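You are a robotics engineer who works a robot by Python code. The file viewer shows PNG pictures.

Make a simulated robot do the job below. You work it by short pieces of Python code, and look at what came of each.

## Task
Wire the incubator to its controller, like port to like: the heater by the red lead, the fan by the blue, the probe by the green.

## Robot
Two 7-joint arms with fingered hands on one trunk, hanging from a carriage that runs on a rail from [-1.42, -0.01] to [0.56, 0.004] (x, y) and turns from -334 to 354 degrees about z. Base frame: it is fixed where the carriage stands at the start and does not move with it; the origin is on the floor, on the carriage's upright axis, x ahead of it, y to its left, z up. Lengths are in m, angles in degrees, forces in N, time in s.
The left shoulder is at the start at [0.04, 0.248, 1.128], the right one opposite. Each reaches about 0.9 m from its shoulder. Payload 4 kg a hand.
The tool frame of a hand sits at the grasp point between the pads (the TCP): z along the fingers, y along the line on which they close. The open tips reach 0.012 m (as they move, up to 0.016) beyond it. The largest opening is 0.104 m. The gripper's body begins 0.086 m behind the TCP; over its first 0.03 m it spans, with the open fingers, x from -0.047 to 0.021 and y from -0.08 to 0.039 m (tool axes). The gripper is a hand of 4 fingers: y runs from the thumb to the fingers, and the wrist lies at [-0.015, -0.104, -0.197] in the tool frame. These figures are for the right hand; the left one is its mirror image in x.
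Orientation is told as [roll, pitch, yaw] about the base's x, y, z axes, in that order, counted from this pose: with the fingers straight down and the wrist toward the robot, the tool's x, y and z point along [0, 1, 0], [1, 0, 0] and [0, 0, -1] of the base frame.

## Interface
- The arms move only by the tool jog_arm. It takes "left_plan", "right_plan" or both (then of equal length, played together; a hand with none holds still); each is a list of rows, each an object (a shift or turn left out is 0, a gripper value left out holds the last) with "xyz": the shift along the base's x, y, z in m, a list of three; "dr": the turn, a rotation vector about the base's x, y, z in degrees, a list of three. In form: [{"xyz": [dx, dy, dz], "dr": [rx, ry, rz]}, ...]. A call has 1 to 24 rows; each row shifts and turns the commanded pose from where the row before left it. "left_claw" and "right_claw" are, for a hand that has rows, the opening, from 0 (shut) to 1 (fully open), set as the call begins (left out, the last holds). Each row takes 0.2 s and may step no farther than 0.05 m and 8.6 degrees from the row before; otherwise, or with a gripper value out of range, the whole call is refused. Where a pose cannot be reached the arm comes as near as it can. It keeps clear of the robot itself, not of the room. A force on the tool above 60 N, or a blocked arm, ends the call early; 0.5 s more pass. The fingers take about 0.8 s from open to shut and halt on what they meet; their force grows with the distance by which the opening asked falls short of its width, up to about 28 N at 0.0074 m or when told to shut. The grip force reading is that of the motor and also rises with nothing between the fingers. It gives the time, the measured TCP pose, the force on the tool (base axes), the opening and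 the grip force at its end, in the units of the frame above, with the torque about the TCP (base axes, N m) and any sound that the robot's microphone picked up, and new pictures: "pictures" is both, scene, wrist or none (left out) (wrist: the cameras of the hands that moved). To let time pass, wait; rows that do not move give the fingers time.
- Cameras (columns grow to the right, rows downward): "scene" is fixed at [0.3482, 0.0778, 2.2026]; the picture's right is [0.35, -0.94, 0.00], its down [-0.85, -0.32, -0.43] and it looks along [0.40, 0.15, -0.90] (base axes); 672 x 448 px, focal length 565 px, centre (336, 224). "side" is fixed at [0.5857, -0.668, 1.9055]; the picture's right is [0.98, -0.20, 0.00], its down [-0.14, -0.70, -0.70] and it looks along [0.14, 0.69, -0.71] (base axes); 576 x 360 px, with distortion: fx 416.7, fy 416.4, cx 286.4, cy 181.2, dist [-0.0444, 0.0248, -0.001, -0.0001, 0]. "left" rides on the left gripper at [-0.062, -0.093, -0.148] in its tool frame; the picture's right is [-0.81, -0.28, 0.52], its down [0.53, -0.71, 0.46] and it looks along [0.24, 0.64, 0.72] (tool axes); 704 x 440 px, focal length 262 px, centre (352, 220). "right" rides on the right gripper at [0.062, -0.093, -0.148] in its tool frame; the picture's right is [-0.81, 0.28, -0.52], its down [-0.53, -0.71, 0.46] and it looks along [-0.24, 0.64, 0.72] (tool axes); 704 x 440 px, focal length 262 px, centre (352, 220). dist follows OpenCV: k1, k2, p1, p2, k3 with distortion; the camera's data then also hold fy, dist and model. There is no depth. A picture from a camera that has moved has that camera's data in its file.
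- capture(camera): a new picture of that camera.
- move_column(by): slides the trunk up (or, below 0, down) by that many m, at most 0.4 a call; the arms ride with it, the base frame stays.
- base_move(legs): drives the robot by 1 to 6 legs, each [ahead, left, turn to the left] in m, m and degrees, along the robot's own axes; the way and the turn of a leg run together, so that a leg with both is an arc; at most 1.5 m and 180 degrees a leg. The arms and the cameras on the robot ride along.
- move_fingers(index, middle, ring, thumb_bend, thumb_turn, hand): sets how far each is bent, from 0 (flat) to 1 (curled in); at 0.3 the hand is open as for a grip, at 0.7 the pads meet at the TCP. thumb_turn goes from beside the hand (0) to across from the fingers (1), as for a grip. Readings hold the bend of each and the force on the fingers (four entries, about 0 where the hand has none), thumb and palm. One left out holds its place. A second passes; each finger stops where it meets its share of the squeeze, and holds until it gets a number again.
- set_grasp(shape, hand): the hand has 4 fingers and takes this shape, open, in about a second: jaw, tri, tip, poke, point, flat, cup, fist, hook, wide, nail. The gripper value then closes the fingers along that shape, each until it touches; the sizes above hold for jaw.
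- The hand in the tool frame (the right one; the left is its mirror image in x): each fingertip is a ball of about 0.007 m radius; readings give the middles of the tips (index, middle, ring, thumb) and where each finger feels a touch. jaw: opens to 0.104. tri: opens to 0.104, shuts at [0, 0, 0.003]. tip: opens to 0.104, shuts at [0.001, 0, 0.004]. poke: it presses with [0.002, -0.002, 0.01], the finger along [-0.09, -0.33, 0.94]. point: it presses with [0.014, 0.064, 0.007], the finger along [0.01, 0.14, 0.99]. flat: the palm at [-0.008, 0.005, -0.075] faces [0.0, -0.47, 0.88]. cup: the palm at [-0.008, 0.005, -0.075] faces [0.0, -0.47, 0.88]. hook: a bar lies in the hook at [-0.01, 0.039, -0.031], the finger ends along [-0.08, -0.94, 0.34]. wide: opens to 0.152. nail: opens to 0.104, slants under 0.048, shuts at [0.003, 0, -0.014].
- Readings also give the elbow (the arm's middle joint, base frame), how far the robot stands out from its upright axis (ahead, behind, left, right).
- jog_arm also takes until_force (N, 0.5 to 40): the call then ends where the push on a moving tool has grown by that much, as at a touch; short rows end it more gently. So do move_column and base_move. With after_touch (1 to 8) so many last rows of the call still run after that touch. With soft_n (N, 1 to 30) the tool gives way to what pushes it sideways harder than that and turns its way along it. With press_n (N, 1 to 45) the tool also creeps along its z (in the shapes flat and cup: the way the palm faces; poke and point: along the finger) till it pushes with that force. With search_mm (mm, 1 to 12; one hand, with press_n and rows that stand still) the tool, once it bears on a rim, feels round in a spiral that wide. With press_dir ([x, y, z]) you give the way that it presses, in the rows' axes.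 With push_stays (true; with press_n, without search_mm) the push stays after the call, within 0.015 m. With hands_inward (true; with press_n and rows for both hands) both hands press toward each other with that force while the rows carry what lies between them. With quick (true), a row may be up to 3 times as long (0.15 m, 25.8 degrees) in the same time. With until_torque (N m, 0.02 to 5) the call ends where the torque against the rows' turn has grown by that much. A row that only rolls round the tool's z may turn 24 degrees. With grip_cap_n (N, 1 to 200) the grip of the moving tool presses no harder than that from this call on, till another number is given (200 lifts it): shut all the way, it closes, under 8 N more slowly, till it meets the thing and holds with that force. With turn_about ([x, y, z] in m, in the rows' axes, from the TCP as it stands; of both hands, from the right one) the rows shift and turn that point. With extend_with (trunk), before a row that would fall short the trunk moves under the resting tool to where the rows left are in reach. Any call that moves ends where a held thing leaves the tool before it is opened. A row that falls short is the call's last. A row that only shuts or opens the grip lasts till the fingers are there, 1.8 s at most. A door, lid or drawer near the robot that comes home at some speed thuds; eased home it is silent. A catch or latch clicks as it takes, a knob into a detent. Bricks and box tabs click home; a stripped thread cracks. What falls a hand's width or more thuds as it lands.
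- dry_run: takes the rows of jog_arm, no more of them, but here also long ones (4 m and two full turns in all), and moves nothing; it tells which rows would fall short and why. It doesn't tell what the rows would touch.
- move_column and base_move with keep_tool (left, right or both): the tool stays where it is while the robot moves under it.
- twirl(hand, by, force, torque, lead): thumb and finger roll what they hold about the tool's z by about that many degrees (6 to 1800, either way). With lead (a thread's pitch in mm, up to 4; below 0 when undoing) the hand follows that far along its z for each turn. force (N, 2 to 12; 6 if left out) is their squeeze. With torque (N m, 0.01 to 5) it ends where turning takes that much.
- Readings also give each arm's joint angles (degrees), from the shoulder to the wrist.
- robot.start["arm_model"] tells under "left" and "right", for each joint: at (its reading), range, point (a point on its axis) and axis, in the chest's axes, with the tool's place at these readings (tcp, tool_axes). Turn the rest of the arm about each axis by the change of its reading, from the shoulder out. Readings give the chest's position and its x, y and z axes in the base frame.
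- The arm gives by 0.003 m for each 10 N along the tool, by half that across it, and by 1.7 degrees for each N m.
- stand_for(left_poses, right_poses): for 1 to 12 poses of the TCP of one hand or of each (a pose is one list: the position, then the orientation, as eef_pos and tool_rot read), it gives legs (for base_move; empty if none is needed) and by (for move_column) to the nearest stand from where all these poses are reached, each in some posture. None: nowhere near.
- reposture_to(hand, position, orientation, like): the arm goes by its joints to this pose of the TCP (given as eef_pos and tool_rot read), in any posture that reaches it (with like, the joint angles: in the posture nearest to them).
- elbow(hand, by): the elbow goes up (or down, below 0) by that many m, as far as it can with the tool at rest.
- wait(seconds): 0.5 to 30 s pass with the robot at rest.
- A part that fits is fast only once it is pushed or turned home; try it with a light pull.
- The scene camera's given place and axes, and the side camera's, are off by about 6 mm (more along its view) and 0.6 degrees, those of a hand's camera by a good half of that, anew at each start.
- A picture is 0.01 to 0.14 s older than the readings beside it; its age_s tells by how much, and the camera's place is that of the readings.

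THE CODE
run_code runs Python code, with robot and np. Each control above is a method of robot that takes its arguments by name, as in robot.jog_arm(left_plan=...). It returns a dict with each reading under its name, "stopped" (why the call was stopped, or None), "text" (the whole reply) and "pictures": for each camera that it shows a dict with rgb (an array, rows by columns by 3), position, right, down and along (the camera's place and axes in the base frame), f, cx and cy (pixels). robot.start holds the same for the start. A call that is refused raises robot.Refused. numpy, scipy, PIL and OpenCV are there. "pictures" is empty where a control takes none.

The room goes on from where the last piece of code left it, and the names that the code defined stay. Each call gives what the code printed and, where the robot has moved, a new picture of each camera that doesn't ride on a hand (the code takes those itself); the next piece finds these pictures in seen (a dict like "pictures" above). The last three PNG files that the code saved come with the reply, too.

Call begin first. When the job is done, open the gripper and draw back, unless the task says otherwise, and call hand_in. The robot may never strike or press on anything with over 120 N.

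Request:
begin()

```text
The code runs in /workdir/runs/start0.
time: 0.0
left_eef_pos: [0.4937, 0.3624, 1.0322]
left_tool_rot: [0.0, 0.0, -0.1]
left_force: [-0.2, 0.6, -0.3]
left_torque: [0.02, -0.02, 0.04]
left_grip_width: 0.1037
left_grasp_force: 0.0
left_shape: jaw
left_bend: [0.3, 0.3, 0.3, 0.3, 0.97]
left_finger forces: [0.1, 0.1, 0.0, 0.1, 0.0, 0.1]
left_fingertips: [[-0.0059, 0.0575, 0.0028], [0.0104, 0.0586, 0.0038], [0.0278, 0.0601, 0.0003], [-0.0004, -0.0594, 0.0025]]
left_joint angles: [35.1, 62.8, -7.5, 121.4, 61.9, -96.3, 31.1]
left_elbow: [0.1524, 0.5358, 1.0224]
right_eef_pos: [0.6454, -0.1527, 1.0614]
right_tool_rot: [0.1, 0.0, 0.1]
right_force: [0.0, -0.7, 0.7]
right_torque: [0.05, 0.05, 0.02]
right_grip_width: 0.1034
right_grasp_force: 0.1
right_shape: jaw
right_bend: [0.3, 0.3, 0.3, 0.3, 0.97]
right_finger forces: [0.0, 0.1, 0.0, 0.0, 0.0, 0.0]
right_fingertips: [[0.0059, 0.0586, 0.0033], [-0.0117, 0.0591, 0.0034], [-0.028, 0.0592, 0.0003], [-0.0003, -0.0585, 0.0025]]
right_joint angles: [81.2, 32.3, -57.4, 89.6, -127.4, 92.7, -134.8]
right_elbow: [0.3254, -0.4003, 1.0972]
trunk travel left (down, up): [-0.25, 0.513]
robot x, y, heading: [0.0003, 0.0003, -0.0]
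stands out: [0.721, 0.094, 0.617, 0.482]
chest position: [-0.0003, -0.0006, 1.1278]
chest axes: [[1.0, 0.0, 0.0], [0.0, 1.0, 0.0], [0.0, 0.0, 1.0]]
at 0 s; pictures: scene, side
```

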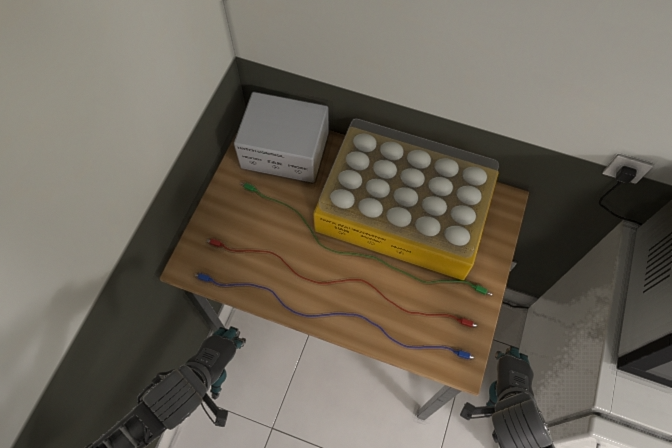

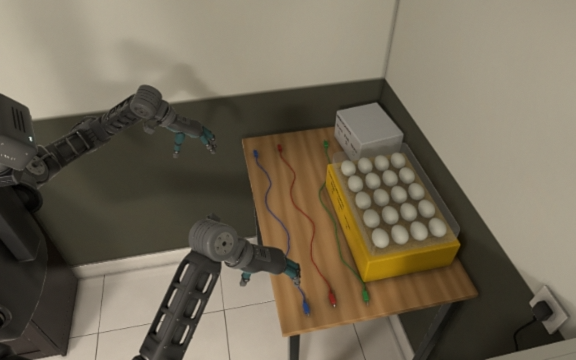

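```python
from PIL import Image
import cv2
print(robot.start.keys())
for k,v in robot.start['pictures'].items():
    print(k,{a:b for a,b in v.items() if a!='rgb'})
print(robot.start['arm_model'])
def crop(p,box,s,name):
    im=Image.fromarray(p['rgb'] if isinstance(p,dict) else p).crop(box)
    im=im.resize((int(im.width*s),int(im.height*s)),Image.BICUBIC); im.save(name)
crop(robot.start['pictures']['scene'],(150,80,550,410),3.5,'a.png')
crop(robot.start['pictures']['side'],(230,90,490,350),4,'b.png')
r=robot.capture(camera='left'); print(r['text']); pl=r['pictures']['left']
r=robot.capture(camera='right'); pr=r['pictures']['right']
Image.fromarray(np.vstack([pl['rgb'],pr['rgb']])).save('c.png')
print({a:b for a,b in pl.items() if a!='rgb'})
```

```text
dict_keys(['stopped', 'text', 'time', 'left_eef_pos', 'left_tool_rot', 'left_force', 'left_torque', 'left_grip_width', 'left_grasp_force', 'left_shape', 'left_bend', 'left_finger forces', 'left_fingertips', 'left_joint angles', 'left_elbow', 'right_eef_pos', 'right_tool_rot', 'right_force', 'right_torque', 'right_grip_width', 'right_grasp_force', 'right_shape', 'right_bend', 'right_finger forces', 'right_fingertips', 'right_joint angles', 'right_elbow', 'trunk travel left (down, up)', 'robot x, y, heading', 'stands out', 'chest position', 'chest axes', 'pictures', 'arm_model'])
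scene {'position': array([0.3482, 0.0778, 2.2026]), 'right': array([ 0.3513, -0.9363,  0.    ]), 'down': array([-0.8462, -0.3175, -0.428 ]), 'along': array([ 0.4007,  0.1503, -0.9038]), 'f': 565.0, 'cx': 336.0, 'cy': 224.0, 'age_s': 0.103}
right {'position': array([ 0.5529, -0.0891,  1.2091]), 'right': array([ 0.2754, -0.8102,  0.5175]), 'down': array([-0.713 , -0.5332, -0.4554]), 'along': array([ 0.6449, -0.2435, -0.7245]), 'f': 262.1, 'cx': 352.0, 'cy': 220.0, 'age_s': 0.041}
left {'position': array([0.4005, 0.3005, 1.1795]), 'right': array([-0.2754, -0.8112, -0.5161]), 'down': array([-0.714 ,  0.532 , -0.4552]), 'along': array([ 0.6438,  0.2431, -0.7255]), 'f': 262.1, 'cx': 352.0, 'cy': 220.0, 'age_s': 0.045}
side {'position': array([ 0.5857, -0.668 ,  1.9055]), 'right': array([ 0.9801, -0.1984,  0.    ]), 'down': array([-0.1415, -0.6992, -0.7008]), 'along': array([ 0.139 ,  0.6868, -0.7134]), 'f': 416.7, 'cx': 286.4, 'cy': 181.2, 'fy': 416.4, 'dist': array([-0.0444,  0.0248, -0.001 , -0.0001,  0.    ]), 'model': 'radial', 'age_s': 0.11}
{'left': {'at': [35.07, 62.79, -7.53, 121.36, 61.9, -96.31, 31.15], 'range': [[-66.0, 170.0], [-23.0, 147.0], [-147.0, 147.0], [2.0, 144.0], [-164.0, 164.0], [-115.0, 115.0], [-172.0, 172.0]], 'point': [[0.04, 0.1765, 0.0], [0.04, 0.2483, 0.0], [0.0656, 0.3348, -0.0364], [0.1523, 0.535, -0.1068], [0.2422, 0.4996, -0.0416], [0.3888, 0.3767, 0.1018], [0.4219, 0.3767, 0.0578]], 'axis': [[0.0, -1.0, 0.0], [0.8184, 0.0, 0.5746], [-0.2627, -0.8893, 0.3742], [0.3994, -0.4533, -0.7969], [-0.6132, 0.514, -0.5998], [-0.413, -0.8559, -0.3112], [-0.6019, 0.0, 0.7986]], 'slides': [False, False, False, False, False, False, False], 'tcp': [0.4932, 0.3617, -0.0955], 'tool_axes': [[-0.0001, 1.0, -0.0001], [1.0, 0.0001, 0.0001], [0.0001, -0.0001, -1.0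]]}, 'right': {'at': [81.17, 32.27, -57.43, 89.57, -127.4, 92.74, -134.82], 'range': [[-66.0, 170.0], [-23.0, 147.0], [-147.0, 147.0], [2.0, 144.0], [-164.0, 164.0], [-115.0, 115.0], [-172.0, 172.0]], 'point': [[0.04, -0.1765, 0.0], [0.04, -0.2483, 0.0], [0.1213, -0.3002, -0.0126], [0.3273, -0.3996, -0.0279], [0.4129, -0.3365, 0.02], [0.5404, -0.1672, 0.1304], [0.5735, -0.1671, 0.0865]], 'axis': [[0.0, -1.0, 0.0], [-0.1535, 0.0, -0.9882], [0.8355, -0.534, -0.1298], [-0.1547, -0.4552, 0.8769], [0.5335, 0.7085, 0.4619], [-0.5666, 0.7049, -0.4267], [0.6017, 0.0001, -0.7987]], 'slides': [False, False, False, False, False, False, False], 'tcp': [0.6448, -0.1521, -0.0668], 'tool_axes': [[-0.0001, 1.0, 0.0001], [1.0, 0.0001, -0.0001], [-0.0001, 0.0001, -1.0]]}}
taken
{'position': array([0.4005, 0.3005, 1.1795]), 'right': array([-0.2754, -0.8112, -0.5161]), 'down': array([-0.714 ,  0.532 , -0.4552]), 'along': array([ 0.6438,  0.2431, -0.7255]), 'f': 262.1, 'cx': 352.0, 'cy': 220.0, 'age_s': 0.045}
at 0 s; pictures: a.png, b.png, c.png
```

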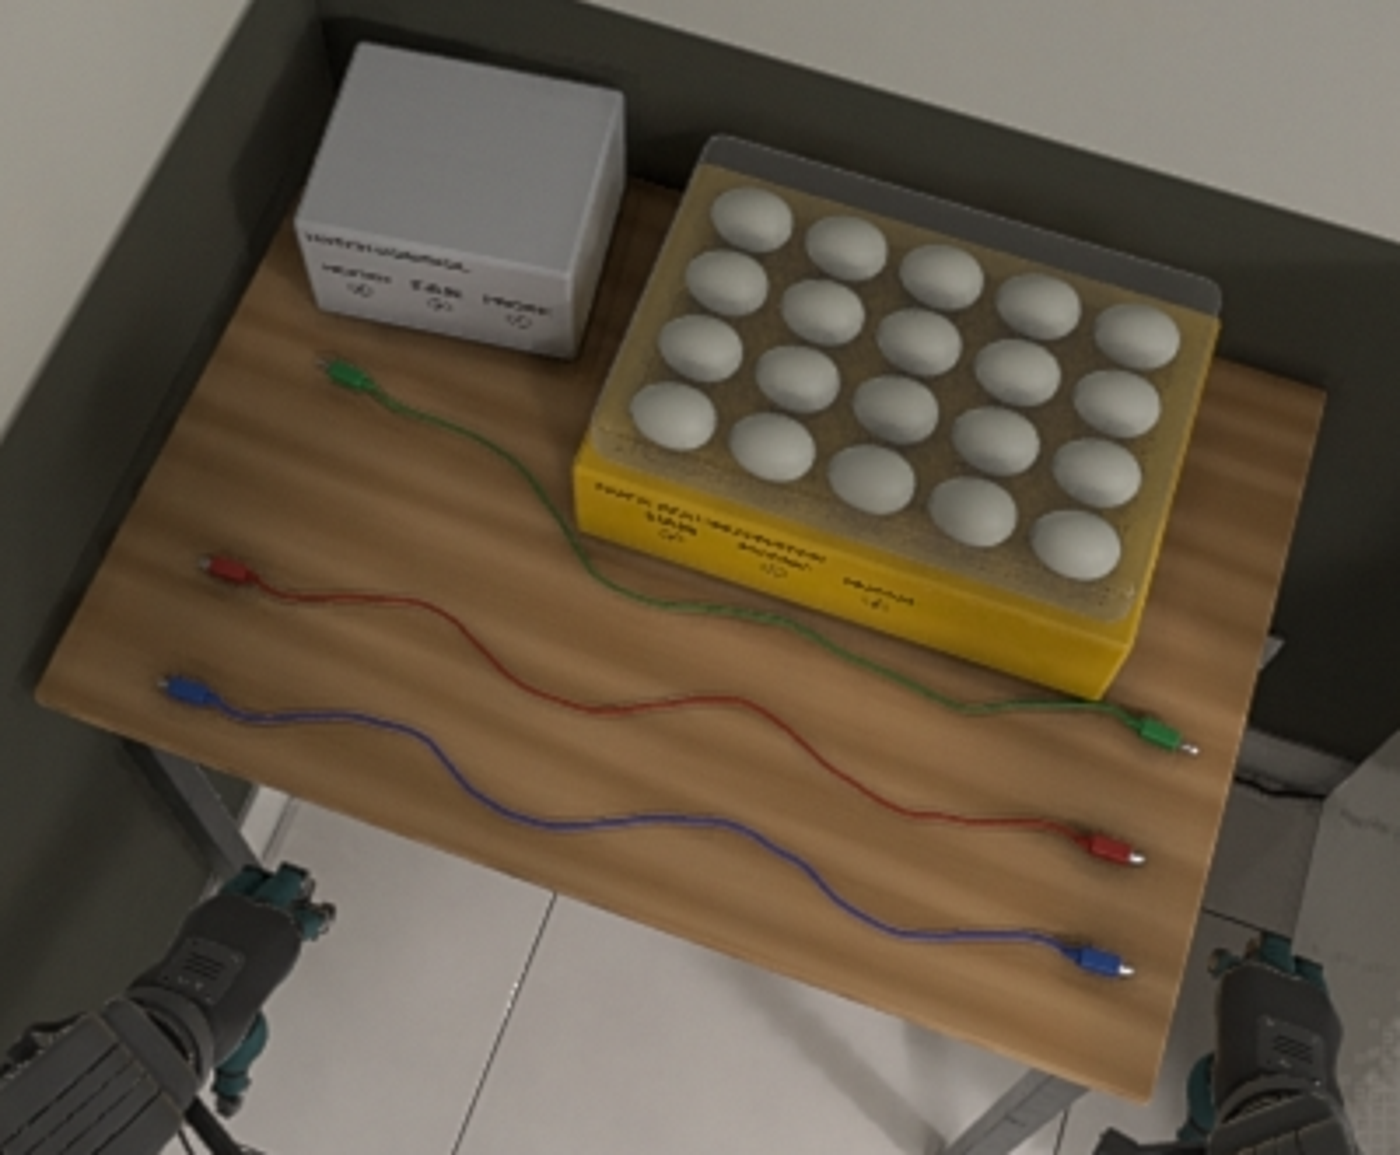

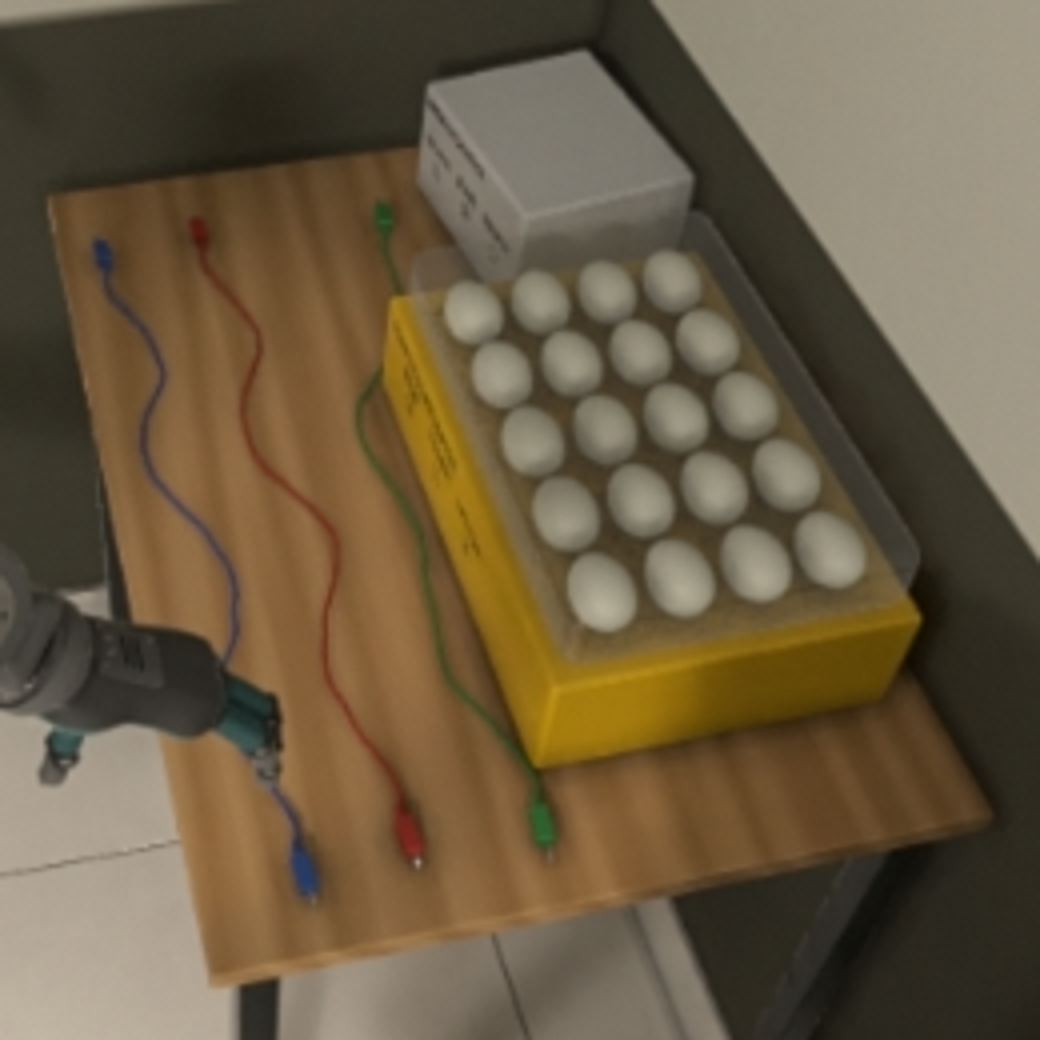

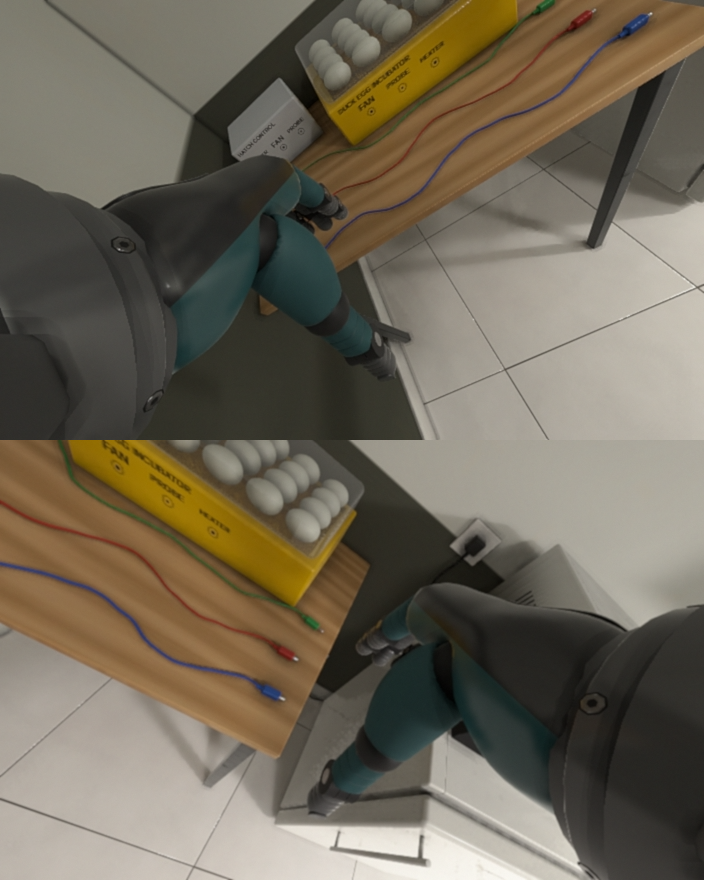

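```python
from scipy.spatial.transform import Rotation as Rot
np.set_printoptions(precision=4,suppress=True,linewidth=150)
S0=robot.start['pictures']
def ray(p,uv):
    u,v=uv
    fy=p.get('fy',p['f'])
    if 'dist' in p:
        K=np.array([[p['f'],0,p['cx']],[0,fy,p['cy']],[0,0,1]])
        x,y=cv2.undistortPoints(np.array([[[u,v]]],float),K,np.array(p['dist']))[0,0]
    else:
        x,y=(u-p['cx'])/p['f'],(v-p['cy'])/fy
    d=x*p['right']+y*p['down']+p['along']
    return np.array(p['position']),d/np.linalg.norm(d)
def proj(p,X):
    d=np.array(X)-p['position']
    c=np.array([d@p['right'],d@p['down'],d@p['along']])
    x,y=c[0]/c[2],c[1]/c[2]
    if 'dist' in p:
        k1,k2,p1,p2,k3=p['dist']; r2=x*x+y*y
        s=1+k1*r2+k2*r2*r2+k3*r2**3
        x,y=x*s+2*p1*x*y+p2*(r2+2*x*x),y*s+p1*(r2+2*y*y)+2*p2*x*y
    return np.array([p['cx']+p['f']*x,p['cy']+p.get('fy',p['f'])*y])
def tri(obs):
    A=np.zeros((3,3));b=np.zeros(3)
    for p,uv in obs:
        o,d=ray(p,uv);M=np.eye(3)-np.outer(d,d);A+=M;b+=M@o
    X=np.linalg.solve(A,b)
    return X,[np.round(proj(p,X)-uv,1).tolist() for p,uv in obs]
def onz(p,uv,z):
    o,d=ray(p,uv);return o+d*(z-o[2])/d[2]
sc=S0['scene'];sd=S0['side']
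A=lambda x,y:(150+x/3.5,80+y/3.5)
B=lambda x,y:(230+x/4,90+y/4)
F={'tFL':[(sc,A(36,695)),(sd,B(50,197))],'tFR':[(sc,A(1150,1100)),(sd,B(213,980)),(pr,(277,756-440))],'tBR':[(sc,A(1326,392)),(sd,B(995,815)),(pr,(370,565-440))],
'bR':[(sc,A(1098,963)),(sd,B(305,872)),(pr,(270,692-440)),(pl,(637,23))],
'rR':[(sc,A(1110,850)),(sd,B(408,832)),(pr,(285,653-440)),(pl,(581,19))],
'gR':[(sc,A(1160,734)),(sd,B(542,822)),(pr,(311,622-440)),(pl,(545,5))],
'bL':[(sc,A(188,691)),(sd,B(103,255))],'rL':[(sc,A(230,571)),(sd,B(198,233))],'gL':[(sc,A(347,376)),(sd,B(384,217))],
'iFAN':[(sc,A(673,536)),(pl,(371,111)),(pr,(117,467-440))],
'iPROBE':[(sc,A(773,570)),(pl,(402,87)),(pr,(167,501-440))],
'iHEAT':[(sc,A(875,603)),(pl,(435,62)),(pr,(212,532-440))],
'cFAN':[(sc,A(439,305)),(pl,(284,146)),(sd,B(467,213))],
'cPROBE':[(sc,A(518,321)),(pl,(301,131)),(sd,B(495,258))],
'cHEAT':[(sc,A(360,290)),(sd,B(437,170))],
'cTFL':[(sc,A(297,217)),(sd,B(428,88))],'cTFR':[(sc,A(568,273)),(sd,B(526,217))],'cTBR':[(sc,A(624,93)),(sd,B(692,177))],
'iTFL':[(sc,A(575,462)),(sd,B(390,300))],'iTFR':[(sc,A(1128,648)),(sd,B(555,688))],'iBFR':[(sc,A(1100,697)),(sd,B(535,767))],'iTBR':[(sc,A(1220,322)),(sd,B(920,617))],
}
P0={}
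for k,o in F.items():
    X,e=tri(o);P0[k]=X;print(k,X,e)
```

```text
tFL [0.6695 0.7002 0.7736] [[0.3, -1.5], [-0.9, 0.5]]
tFR [ 0.6754 -0.1734  0.7805] [[0.9, -1.6], [-0.5, 0.1], [-1.5, 1.6]]
tBR [ 1.2653 -0.1703  0.7979] [[3.0, -1.9], [-1.8, -1.2], [-1.4, 1.5]]
bR [ 0.7524 -0.1137  0.8009] [[2.0, -2.5], [-1.3, -0.6], [-1.0, 2.6], [-0.7, 1.2]]
rR [ 0.8341 -0.0993  0.8014] [[1.4, -2.5], [-0.9, -0.3], [-1.5, 1.9], [0.8, -0.1]]
gR [ 0.9332 -0.1108  0.801 ] [[1.1, -2.5], [-0.9, -0.4], [-1.7, 2.6], [0.6, -1.2]]
bL [0.7107 0.5898 0.7812] [[0.3, -1.3], [-0.8, 0.4]]
rL [0.8112 0.6028 0.7823] [[0.3, -1.1], [-0.7, 0.4]]
gL [1.0038 0.5894 0.7817] [[0.3, -1.4], [-0.9, 0.5]]
iFAN [0.9331 0.2778 0.8501] [[0.6, -1.4], [0.0, -1.2], [-3.4, 2.0]]
iPROBE [0.9334 0.1977 0.8505] [[0.9, -1.5], [0.1, -1.3], [-3.5, 1.9]]
iHEAT [0.9347 0.1185 0.8497] [[0.8, -1.3], [0.0, -1.6], [-3.1, 2.0]]
cFAN [1.0652 0.522  0.8392] [[2.1, -1.6], [0.7, 1.4], [-1.2, -0.7]]
cPROBE [1.0746 0.4584 0.8362] [[1.9, -1.5], [1.4, 1.5], [-1.0, -1.1]]
cHEAT [1.0577 0.5947 0.8309] [[0.4, -1.4], [-0.9, 0.6]]
cTFL [1.0586 0.6393 0.9041] [[0.0, 0.1], [0.0, 0.0]]
cTFR [1.0856 0.4218 0.909 ] [[0.2, -0.9], [-0.6, 0.4]]
cTBR [1.2553 0.4405 0.9141] [[0.3, -0.9], [-0.6, 0.4]]
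iTFL [0.9433 0.3613 0.8885] [[0.0, 0.0], [-0.0, 0.0]]
iTFR [ 0.9462 -0.0602  0.8926] [[0.3, -1.5], [-1.2, 0.7]]
iBFR [ 0.9465 -0.0615  0.7878] [[0.2, -1.0], [-0.8, 0.5]]
iTBR [ 1.2313 -0.0583  0.8949] [[0.6, -1.8], [-1.6, 0.9]]
at 0 s; pictures: none, as the robot has not moved
```

```python
print('wall corner',tri([(sc,(237,57)),(sd,(385,78))]))
print('socket',tri([(sc,(627,172)),(sd,(545,311)),(pr,(476,543-440))]))
print('cab corner',tri([(sc,(527,305)),(pr,(305,700-440))]))
crop(sd,(0,0,576,360),2.4,'a.png')
crop(sc,(0,0,672,448),2,'b.png')
crop(pl,(200,0,704,260),2.8,'c.png')
```

```text
wall corner (array([1.2766, 0.7188, 0.9844]), [[0.3, -1.4], [-0.8, 0.6]])
socket (array([ 1.2547, -0.3413,  1.0252]), [[3.4, -1.9], [-2.5, -2.7], [-1.5, 2.8]])
cab corner (array([ 1.3166, -0.4044, -0.1651]), [[-8.8, -1.2], [5.9, 1.8]])
at 0 s; pictures: a.png, b.png, c.png
```

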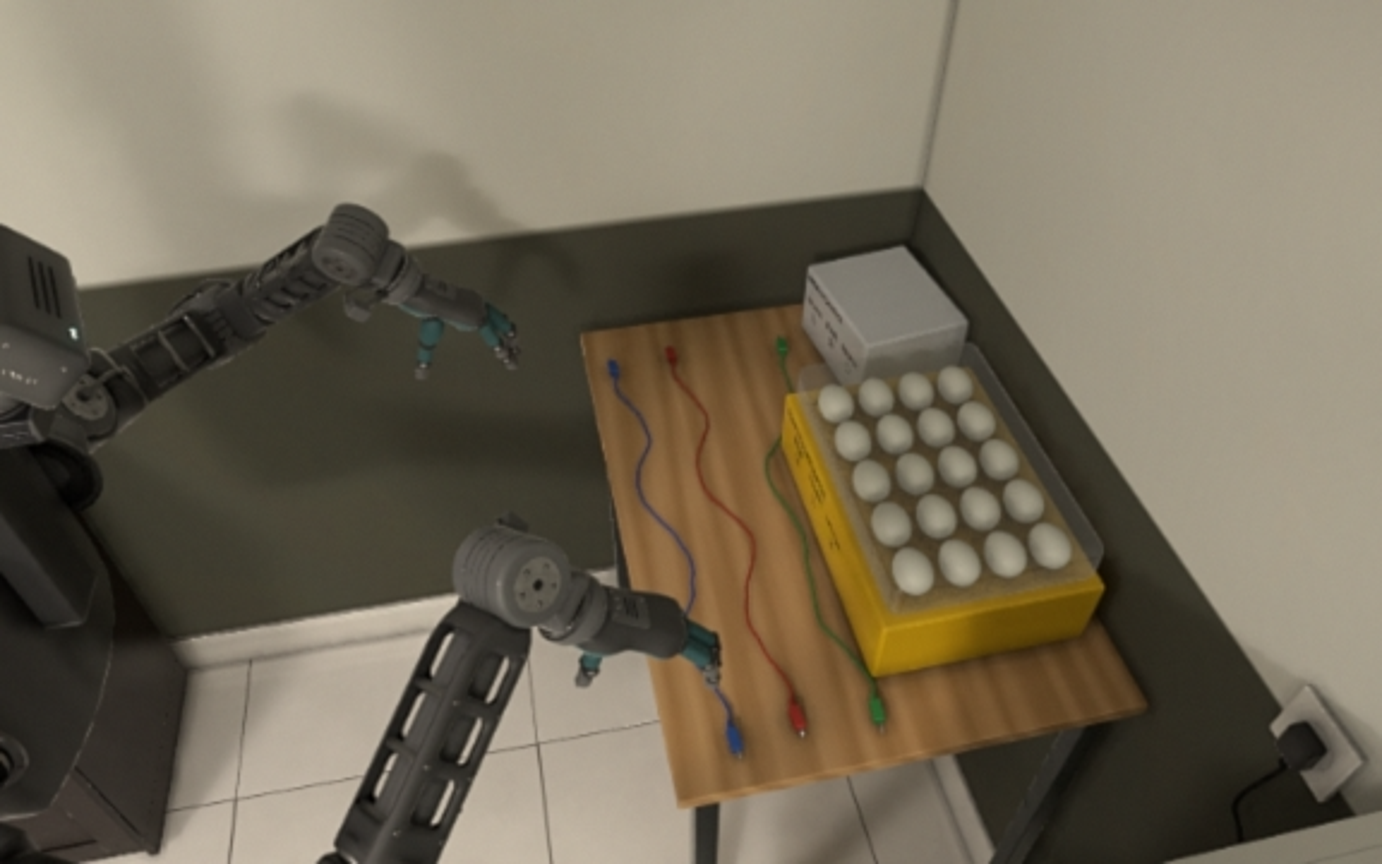

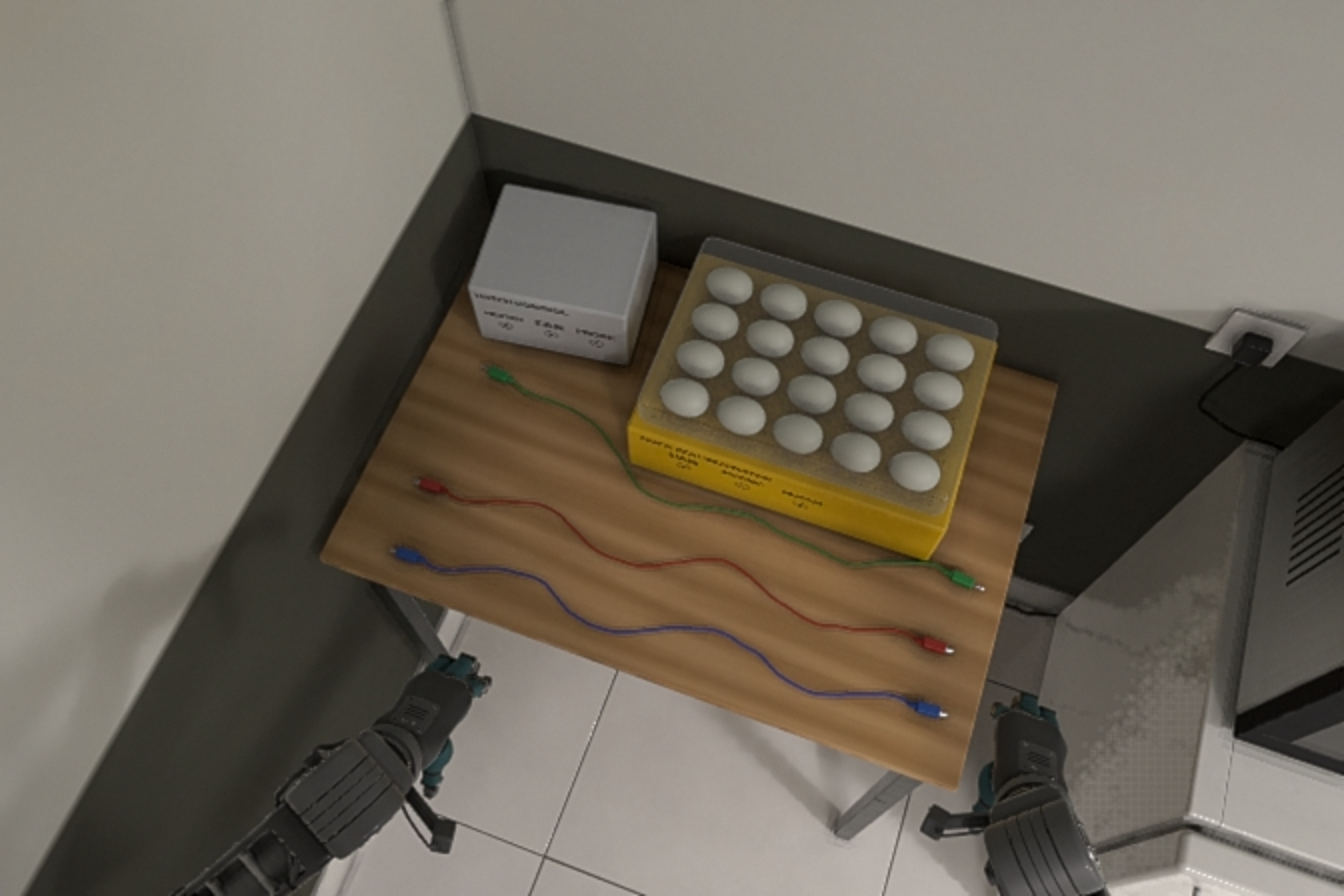

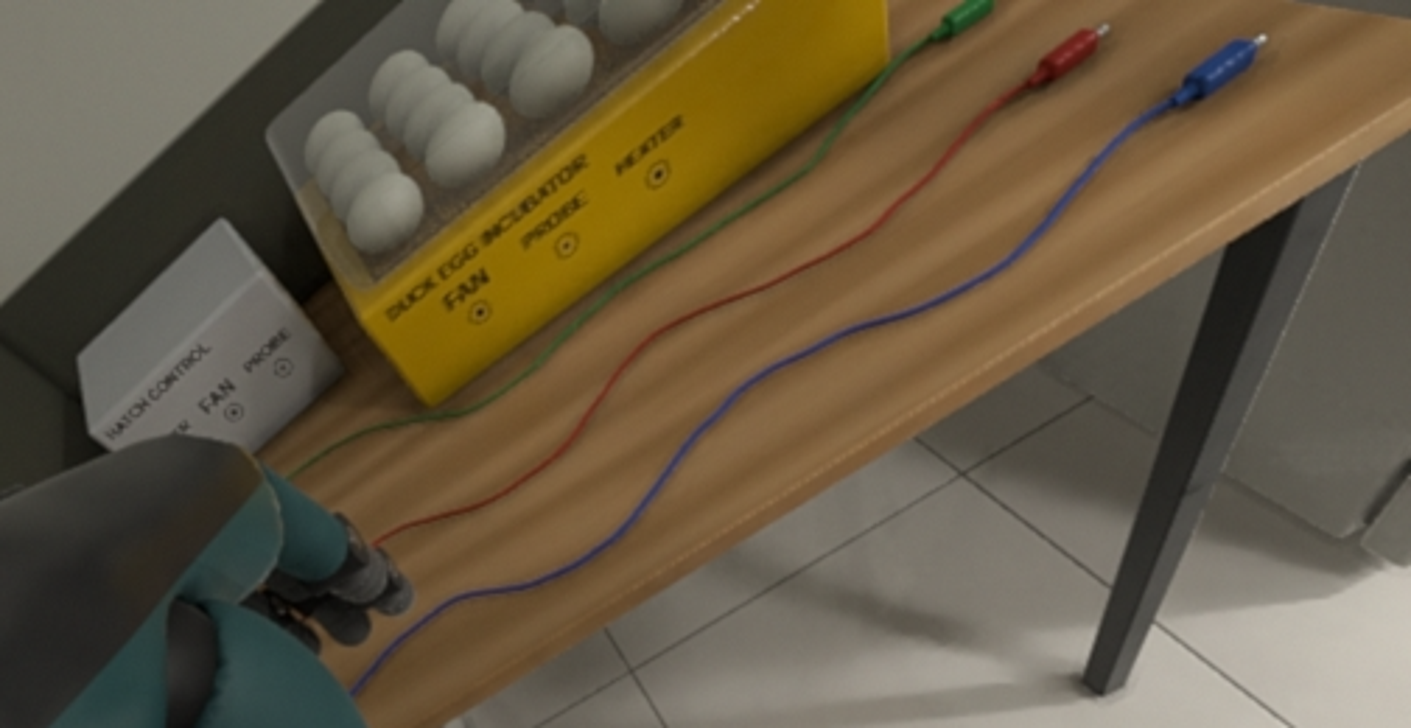

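```python
print('cab floor back',onz(sc,(528,307),0))
for z in (0.8,0.85,0.9,0.95): print(z,onz(sc,(625,219),z),onz(sc,(596,411),z),onz(sc,(618,365),z))
print(onz(pl,(200+1340/2.8,540/2.8),0),onz(pl,(200+1228/2.8,470/2.8),0))
ims=[]
for sh in ('tri','tip','nail'):
    r=robot.set_grasp(shape=sh,hand='left')
    print(sh,r['left_fingertips'],r['left_bend'],r['left_grip_width'])
    a=robot.capture(camera='left')['pictures']['left']['rgb']
    r=robot.jog_arm(left_plan=[{}]*5,left_claw=0.14,pictures='wrist')
    print(sh,r['left_fingertips'],r['left_bend'],r['left_grip_width'])
    b=r['pictures']['left']['rgb']
    c=robot.capture(camera='right')['pictures']['right']['rgb']
    s=robot.capture(camera='side')['pictures']['side']['rgb']
    ims.append(np.hstack([a[100:420,150:470],b[100:420,150:470],cv2.resize(s[90:170,150:230],(320,320),interpolation=cv2.INTER_CUBIC)]))
Image.fromarray(np.vstack(ims)).save('a.png')
print(r['text'])
```

```text
cab floor back [ 1.25  -0.411  0.   ]
0.8 [ 1.2644 -0.43    0.8   ] [ 0.7269 -0.4396  0.8   ] [ 0.8546 -0.4722  0.8   ]
0.85 [ 1.2317 -0.4119  0.85  ] [ 0.7134 -0.4211  0.85  ] [ 0.8365 -0.4525  0.85  ]
0.9 [ 1.199  -0.3938  0.9   ] [ 0.6999 -0.4027  0.9   ] [ 0.8185 -0.4329  0.9   ]
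0.95 [ 1.1664 -0.3757  0.95  ] [ 0.6864 -0.3843  0.95  ] [ 0.8004 -0.4133  0.95  ]
[ 0.7349 -0.4339  0.    ] [ 0.8773 -0.4368  0.    ]
tri [[-0.0082, 0.0581, 0.0029], [0.0092, 0.0597, 0.0032], [0.0254, -0.0083, -0.0514], [-0.0004, -0.0594, 0.0025]] [0.31, 0.3, 0.92, 0.3, 0.97] 0.1021
tri [[-0.0086, 0.0138, 0.0045], [0.0089, 0.0138, 0.0041], [0.0256, -0.0066, -0.0566], [0.0001, -0.0153, 0.0034]] [0.64, 0.64, 0.95, 0.64, 1.0] 0.0135
tip [[-0.0013, 0.0598, 0.0024], [0.0089, -0.0039, -0.0461], [0.0256, -0.0066, -0.0566], [0.0001, -0.0589, 0.0024]] [0.3, 0.92, 0.95, 0.31, 0.97] 0.1027
tip [[-0.0001, 0.0153, 0.0036], [0.0092, -0.0041, -0.0471], [0.0251, -0.0073, -0.0554], [-0.0005, -0.0151, 0.0029]] [0.64, 0.93, 0.95, 0.66, 1.0] 0.0135
nail [[-0.0002, 0.0581, 0.0027], [0.0092, -0.0041, -0.0471], [0.0251, -0.0073, -0.0554], [-0.0001, -0.0579, 0.0014]] [0.31, 0.93, 0.95, 0.31, 0.97] 0.1022
nail [[-0.0026, 0.0149, -0.0139], [0.0092, -0.0041, -0.0471], [0.0251, -0.0073, -0.0554], [-0.0028, -0.015, -0.0148]] [0.73, 0.93, 0.95, 0.5, 1.0] 0.0147
time: 10.7
left_eef_pos: [0.4937, 0.3624, 1.0322]
left_tool_rot: [0.0, 0.0, -0.1]
left_force: [0.5, -0.1, 0.1]
left_mean force: [0.0, 0.03, -0.16]
left_torque: [-0.02, 0.02, 0.01]
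left_grip_width: 0.0147
left_grasp_force: 0.0
left_shape: nail
left_bend: [0.73, 0.93, 0.95, 0.5, 1.0]
left_finger forces: [0.1, 0.0, 0.0, 0.0, 0.0, 0.0]
left_fingertips: [[-0.0026, 0.0149, -0.0139], [0.0092, -0.0041, -0.0471], [0.0251, -0.0073, -0.0554], [-0.0028, -0.015, -0.0148]]
left_joint angles: [35.1, 62.8, -7.5, 121.4, 61.9, -96.3, 31.2]
left_elbow: [0.1524, 0.5358, 1.0224]
right_eef_pos: [0.6454, -0.1527, 1.0614]
right_tool_rot: [0.1, 0.0, 0.1]
right_force: [-0.4, -0.1, 1.3]
right_mean force: [-0.01, 0.11, -0.02]
right_torque: [0.01, 0.01, 0.0]
right_grip_width: 0.1034
right_grasp_force: 0.0
right_shape: jaw
right_bend: [0.3, 0.3, 0.3, 0.3, 0.97]
right_finger forces: [0.1, 0.0, 0.0, 0.0, 0.0, 0.0]
right_fingertips: [[0.0059, 0.0586, 0.0033], [-0.0117, 0.0591, 0.0034], [-0.028, 0.0592, 0.0003], [-0.0003, -0.0585, 0.0025]]
right_joint angles: [81.2, 32.3, -57.4, 89.6, -127.4, 92.7, -134.8]
right_elbow: [0.3254, -0.4003, 1.0972]
left joints allow a turn about the tool's z of: [190.0, -140.0]
trunk travel left (down, up): [-0.25, 0.513]
robot x, y, heading: [0.0003, 0.0003, -0.0]
stands out: [0.721, 0.094, 0.617, 0.482]
chest position: [-0.0003, -0.0006, 1.1278]
chest axes: [[1.0, 0.0, 0.0], [0.0, 1.0, 0.0], [0.0, 0.0, 1.0]]
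at 11 s; pictures: scene, side, a.png
```

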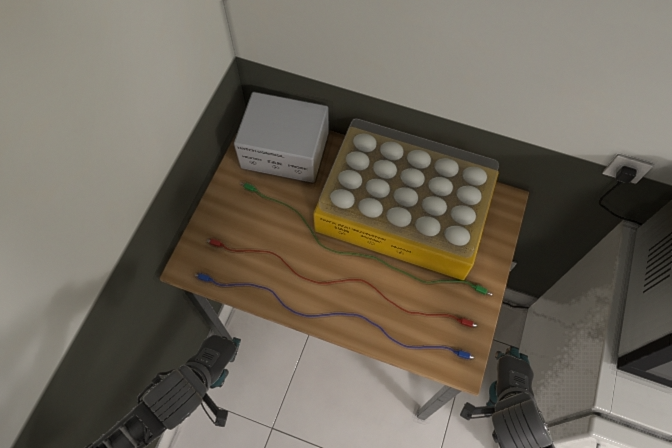

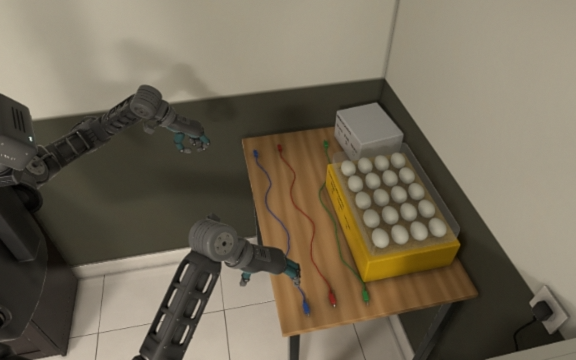

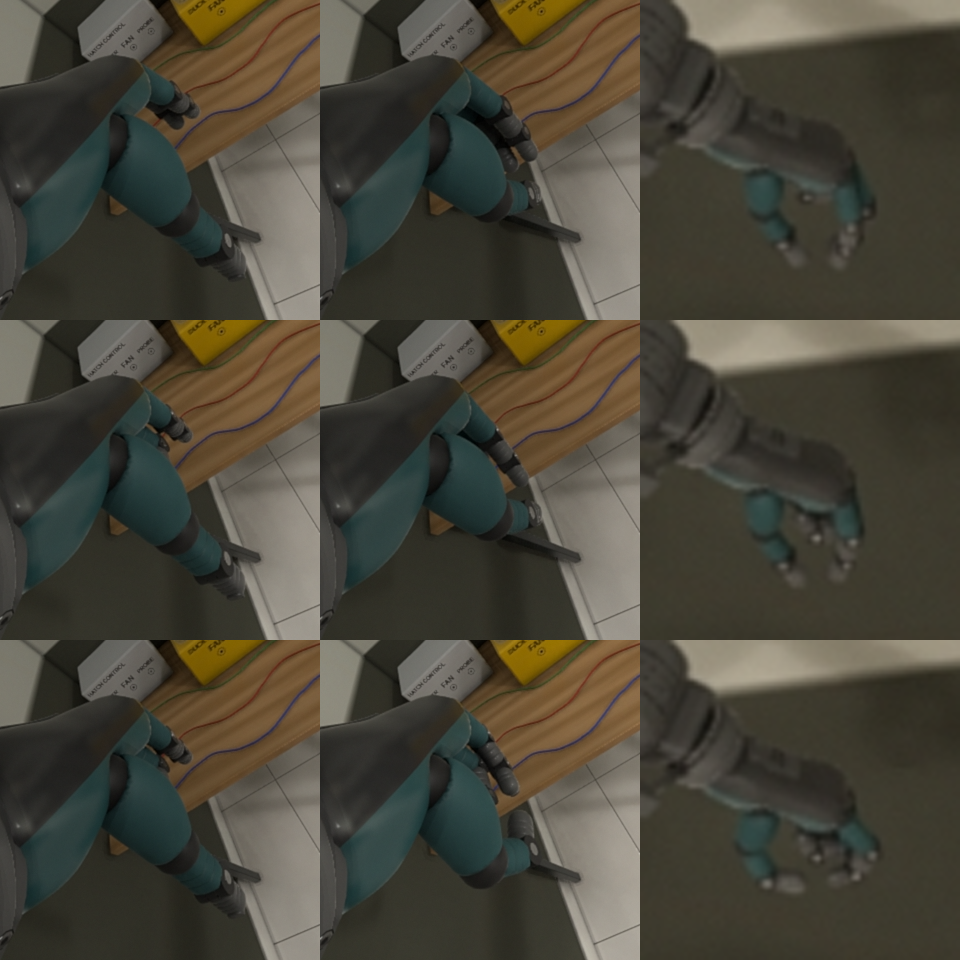

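```python
from scipy.optimize import least_squares
R0=np.array([[0,1,0],[1,0,0],[0,0,-1]],float).T
def RM(rpy): return Rot.from_euler('xyz',rpy,degrees=True).as_matrix()@R0
def RPY(R): return Rot.from_matrix(R@R0.T).as_euler('xyz',degrees=True)
def rv(v): return Rot.from_rotvec(np.radians(v)).as_matrix()
AM=robot.start['arm_model']
def fk(h,q):
    m=AM[h];R=np.eye(3);t=np.zeros(3);pts=[]
    for i in range(7):
        p=np.array(m['point'][i]);a=np.array(m['axis'][i]);a=a/np.linalg.norm(a)
        pts.append(R@p+t)
        Ri=rv(a*(q[i]-m['at'][i]));ti=p-Ri@p
        t=R@ti+t;R=R@Ri
    return R@np.array(m['tcp'])+t,R@np.array(m['tool_axes']).T,np.array(pts)
def chest(st): # x, heading, z
    return np.array([st[0],st[0]*0.007,st[2]]),rv([0,0,st[1]])
def fkw(h,q,st):
    c,C=chest(st);p,R,pts=fk(h,q);return C@p+c,C@R,pts@C.T+c
def ik(h,p,R,st,q0=None,w=0.0003):
    m=AM[h];lo,hi=np.array(m['range']).T
    q0=np.clip(np.array(q0 if q0 is not None else m['at'],float),lo+1,hi-1)
    def f(q):
        a,b,_=fkw(h,q,st)
        return np.r_[(a-p)*10,Rot.from_matrix(b@R.T).as_rotvec()*2,w*np.radians(q-q0)*10,0.05*np.maximum(0,20-np.minimum(q-lo,hi-q))/20]
    s=least_squares(f,q0,bounds=(lo,hi),max_nfev=60)
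    a,b,pts=fkw(h,s.x,st)
    return s.x,np.linalg.norm(a-p),np.degrees(np.linalg.norm(Rot.from_matrix(b@R.T).as_rotvec())),pts
ST=r
def upd(r):
    global ST
    if 'left_eef_pos' in r: ST=r
    return r
def pose(h): return np.array(ST[h+'_eef_pos']),RM(ST[h+'_tool_rot'])
def stance():
    return (ST['robot x, y, heading'][0],ST['robot x, y, heading'][2],ST['chest position'][2])
def show(h=None):
    for k in ([h] if h else ['left','right']):
        print(k,'pos',ST[k+'_eef_pos'],'rot',ST[k+'_tool_rot'],'F',ST.get(k+'_mean force',ST[k+'_force']),'w',ST[k+'_grip_width'],'g',ST[k+'_grasp_force'],'q',ST[k+'_joint angles'],'elb',ST[k+'_elbow'])
    print('base',ST['robot x, y, heading'],'chest z',ST['chest position'][2],'stopped',ST['stopped'])
print(fkw('left',ST['left_joint angles'],stance())[0])
T={'iHEAT':([0.92,0.118,0.85],[0,0,90]),'iFAN':([0.92,0.278,0.85],[0,0,90]),'cHEAT':([1.04,0.59,0.84],[0,0,97]),'cPROBE':([1.055,0.458,0.84],[0,0,97]),
'bR':([0.752,-0.113,0.80],[0,0,0]),'gR':([0.933,-0.11,0.80],[0,0,0]),'bL':([0.71,0.59,0.80],[0,0,180]),'rL':([0.81,0.60,0.80],[0,0,180]),'gL':([1.0,0.59,0.80],[0,0,180])}
for st in [(0.40,0,1.25),(0.48,0,1.3),(0.48,-20,1.35)]:
    print(st)
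    for k,(p,o) in T.items():
        q,e,ea,pts=ik('left',np.array(p),RM(o),st)
        print(' ',k,np.round(q),round(e,3),round(ea,1),'elbow',pts[3].round(2),'wrist',pts[5].round(2))
```

```text
[0.4935 0.3616 1.0328]
(0.4, 0, 1.25)
  iHEAT [  22.  -18.  -17.   79.  -48. -115.   96.] 0.0 0.1 elbow [0.58 0.14 0.98] wrist [0.9  0.01 1.05]
  iFAN [  17.  -11.   -2.   92.  -50. -107.   79.] 0.0 0.1 elbow [0.56 0.19 0.96] wrist [0.9  0.17 1.05]
  cHEAT [ 62.  28. -42.  21.  12. -77.  92.] 0.0 0.0 elbow [0.71 0.38 1.13] wrist [1.04 0.48 1.04]
  cPROBE [ 55.  23. -40.  40.   8. -92. 103.] 0.0 0.0 elbow [0.7  0.36 1.09] wrist [1.05 0.35 1.04]
  bR [ 22.   4. -75. 101. -13. -93.  74.] 0.0 0.0 elbow [0.57 0.24 0.95] wrist [ 0.65 -0.1   1.  ]
  gR [ 49.   1. -80.  74.  13. -75.  76.] 0.0 0.0 elbow [0.69 0.23 1.04] wrist [ 0.83 -0.1   1.  ]
  bL [   1.   59.   -8.   79.   57. -115.  172.] 0.006 2.7 elbow [0.47 0.53 1.08] wrist [0.81 0.58 1.  ]
  rL [  49.   58.  -65.   52.   75. -105.  172.] 0.001 0.2 elbow [0.6  0.51 1.13] wrist [0.91 0.59 1.  ]
  gL [ 63.  23.  16.  11. -20. -95. 153.] 0.046 14.5 elbow [0.72 0.39 1.14] wrist [1.02 0.53 1.03]
(0.48, 0, 1.3)
  iHEAT [   6.  -17.  -22.   91.  -51. -113.   99.] 0.0 0.1 elbow [0.58 0.15 1.  ] wrist [0.9  0.01 1.05]
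  iFAN [  69.   44. -105.  104.   53. -100.  159.] 0.0 0.1 elbow [0.76 0.45 1.2 ] wrist [0.91 0.17 1.05]
  cHEAT [ 36.  40. -29.  56.  11. -87.  98.] 0.0 0.0 elbow [0.69 0.45 1.1 ] wrist [1.04 0.48 1.04]
  cPROBE [ 46.  40. -57.  65.  27. -95. 118.] 0.0 0.0 elbow [0.72 0.44 1.13] wrist [1.05 0.35 1.04]
  bR [ 13.   5. -82. 101. -23. -92.  80.] 0.0 0.0 elbow [0.6  0.25 0.98] wrist [ 0.65 -0.1   1.  ]
  gR [ 31.   1. -73.  81.  -6. -78.  74.] 0.0 0.0 elbow [0.69 0.23 1.03] wrist [ 0.83 -0.1   1.  ]
  bL [ -18.   47.   11.   87.   43. -115.  169.] 0.0 0.1 elbow [0.48 0.49 1.09] wrist [0.81 0.58 1.  ]
  rL [  12.   53.  -17.   67.   51. -111.  170.] 0.0 0.1 elbow [0.59 0.51 1.11] wrist [0.91 0.59 1.  ]
  gL [ 56.  26.   7.  11.  -8. -96. 153.] 0.024 7.7 elbow [0.78 0.4  1.16] wrist [1.06 0.55 1.02]
(0.48, -20, 1.35)
  iHEAT [  35.   40.  -72.  101.   39. -115.  168.] 0.0 0.1 elbow [0.82 0.34 1.14] wrist [0.91 0.01 1.05]
  iFAN [  16.   63.  -56.  112.   35. -104.  158.] 0.0 0.1 elbow [0.76 0.46 1.19] wrist [0.91 0.17 1.05]
  cHEAT [ -3.  61. -11.  67.  30. -78. 113.] 0.0 0.0 elbow [0.72 0.48 1.19] wrist [1.04 0.48 1.04]
  cPROBE [  3.  49. -11.  78.  17. -94. 118.] 0.0 0.0 elbow [0.72 0.44 1.14] wrist [1.05 0.35 1.04]
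  bR [  7.  14. -74. 101. -26. -92.  94.] 0.0 0.0 elbow [0.67 0.25 1.03] wrist [ 0.65 -0.1   1.  ]
  gR [ 22.  17. -64.  89. -10. -79.  84.] 0.0 0.0 elbow [0.75 0.24 1.06] wrist [ 0.83 -0.1   1.  ]
  bL [  73.   96. -145.   89.   98.  -55. -172.] 0.007 4.7 elbow [0.69 0.54 1.33] wrist [0.81 0.55 1.  ]
  rL [ -40.   79.  -12.   77.   90.  -73. -172.] 0.011 7.5 elbow [0.69 0.53 1.28] wrist [0.91 0.55 1.  ]
  gL [  36.   68.  -76.   50.   90.  -80. -172.] 0.032 15.2 elbow [0.79 0.46 1.23] wrist [1.06 0.51 1.01]
at 11 s; pictures: none, as the robot has not moved
```

```python
def ony(p,uv,y):
    o,d=ray(p,uv);return o+d*(y-o[1])/d[1]
print('micro top',ony(sd,(575,339),-0.46),ony(sd,(480,359),-0.46))
def rows_to(h,p=None,R=None,step=0.03,ang=6,p0=None,R0_=None,nmin=1):
    a,Ra=pose(h)
    if p0 is not None:a=p0
    if R0_ is not None:Ra=R0_
    d=np.zeros(3) if p is None else np.array(p,float)-a
    w=np.zeros(3) if R is None else np.degrees(Rot.from_matrix(R@Ra.T).as_rotvec())
    n=int(max(nmin,np.ceil(np.linalg.norm(d)/step),np.ceil(np.linalg.norm(w)/ang)))
    return [{'xyz':(d/n).tolist(),'dr':(w/n).tolist()} for _ in range(n)]
def jog(h,rows,claw=None,**kw):
    k={h+'_plan':rows}
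    if claw is not None:k[h+'_claw']=claw
    return upd(robot.jog_arm(**k,**kw))
def go(h,p=None,R=None,step=0.03,ang=6,**kw):
    if R is not None and np.shape(R)==(3,):R=RM(R)
    rows=rows_to(h,p,R,step,ang)
    for i in range(0,len(rows),24):
        r=jog(h,rows[i:i+24],**kw)
        if r['stopped']: print('STOPPED',r['stopped']);break
    a,Ra=pose(h)
    if p is not None and np.linalg.norm(a-p)>0.004: print('off target',a-p)
    return r
def dry(h,p=None,R=None):
    if R is not None and np.shape(R)==(3,):R=RM(R)
    rows=rows_to(h,p,R,0.05,10)
    if len(rows)>24: rows=rows_to(h,p,R,0.1,20)
    return robot.dry_run(**{h+'_plan':rows})['text']
def cap(c):
    p=robot.capture(camera=c)['pictures'][c]
    if c in('left','right'):
        p['tcp'],p['R']=pose(c);p['hand']=c
    return p
upd(robot.set_grasp(shape='tri',hand='left'))
upd(robot.set_grasp(shape='tri',hand='right'))
upd(robot.move_column(by=0.19));show()
go('right',[0.45,-0.15,1.2],[0,0,20]);go('left',[0.45,0.25,1.2],[0,0,0]);show()
print(ST['stands out'])
```

```text
micro top [ 1.1708 -0.46    1.1635] [ 0.9732 -0.46    1.1752]
left pos [0.4938, 0.3604, 1.2224] rot [0.0, 0.0, -0.1] F [-0.2, -0.8, 0.0] w 0.0967 g 0.1 q [35.3, 62.9, -7.7, 121.3, 62.1, -96.3, 31.2] elb [0.1546, 0.5338, 1.2121]
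right pos [0.6444, -0.1519, 1.2502] rot [0.1, 0.0, 0.1] F [0.7, 0.0, 0.6] w 0.102 g 0.1 q [81.2, 32.3, -57.5, 89.6, -127.4, 92.8, -134.8] elb [0.3273, -0.3995, 1.2864]
base [0.0003, 0.0003, -0.0] chest z 1.3168 stopped None
left pos [0.4512, 0.2511, 1.2002] rot [0.1, -0.1, -0.1] F [-0.7, -0.4, -0.3] w 0.0967 g 0.1 q [43.2, 56.5, -22.7, 134.9, 55.8, -103.4, 49.4] elb [0.1893, 0.5136, 1.1981]
right pos [0.4481, -0.1498, 1.2] rot [-0.4, 0.2, 19.8] F [-0.6, 0.6, 0.6] w 0.102 g 0.1 q [66.9, 54.3, -50.3, 132.4, -115.4, 90.6, -132.1] elb [0.2396, -0.4968, 1.2545]
base [0.0003, 0.0003, -0.0] chest z 1.3181 stopped None
[0.527, 0.094, 0.594, 0.575]
at 19 s; pictures: scene, side
```

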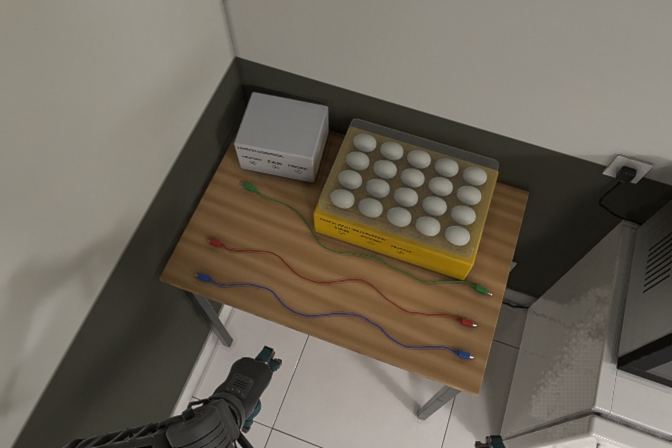

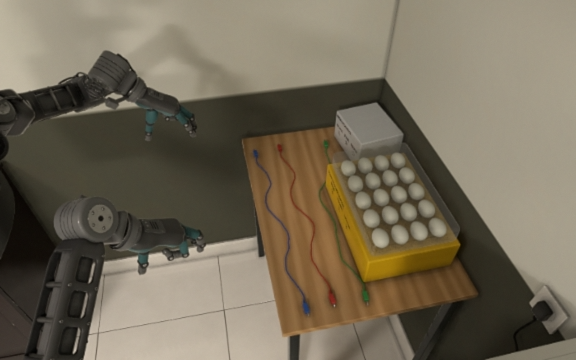

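```python
r=upd(robot.base_move(legs=[[0.42,0,0]]));show();print(ST['stands out'])
a=cap('left');b=cap('right')
CAL=[a,b]
Image.fromarray(np.vstack([a['rgb'],b['rgb']])).save('c.png')
```

```text
left pos [0.8795, 0.2544, 1.1997] rot [0.0, 0.0, -0.1] F [0.4, -0.8, 0.9] w 0.0967 g 0.0 q [43.1, 56.5, -22.6, 134.8, 56.0, -103.3, 49.3] elb [0.6183, 0.5162, 1.199]
right pos [0.8768, -0.1471, 1.2014] rot [-0.3, 0.2, 19.8] F [-0.5, -0.8, -0.7] w 0.102 g 0.1 q [66.9, 54.3, -50.3, 132.4, -115.4, 90.6, -132.1] elb [0.6661, -0.4944, 1.2533]
base [0.4287, 0.0051, 0.2] chest z 1.3162 stopped None
[0.527, 0.094, 0.594, 0.575]
at 24 s; pictures: scene, side, c.png
```

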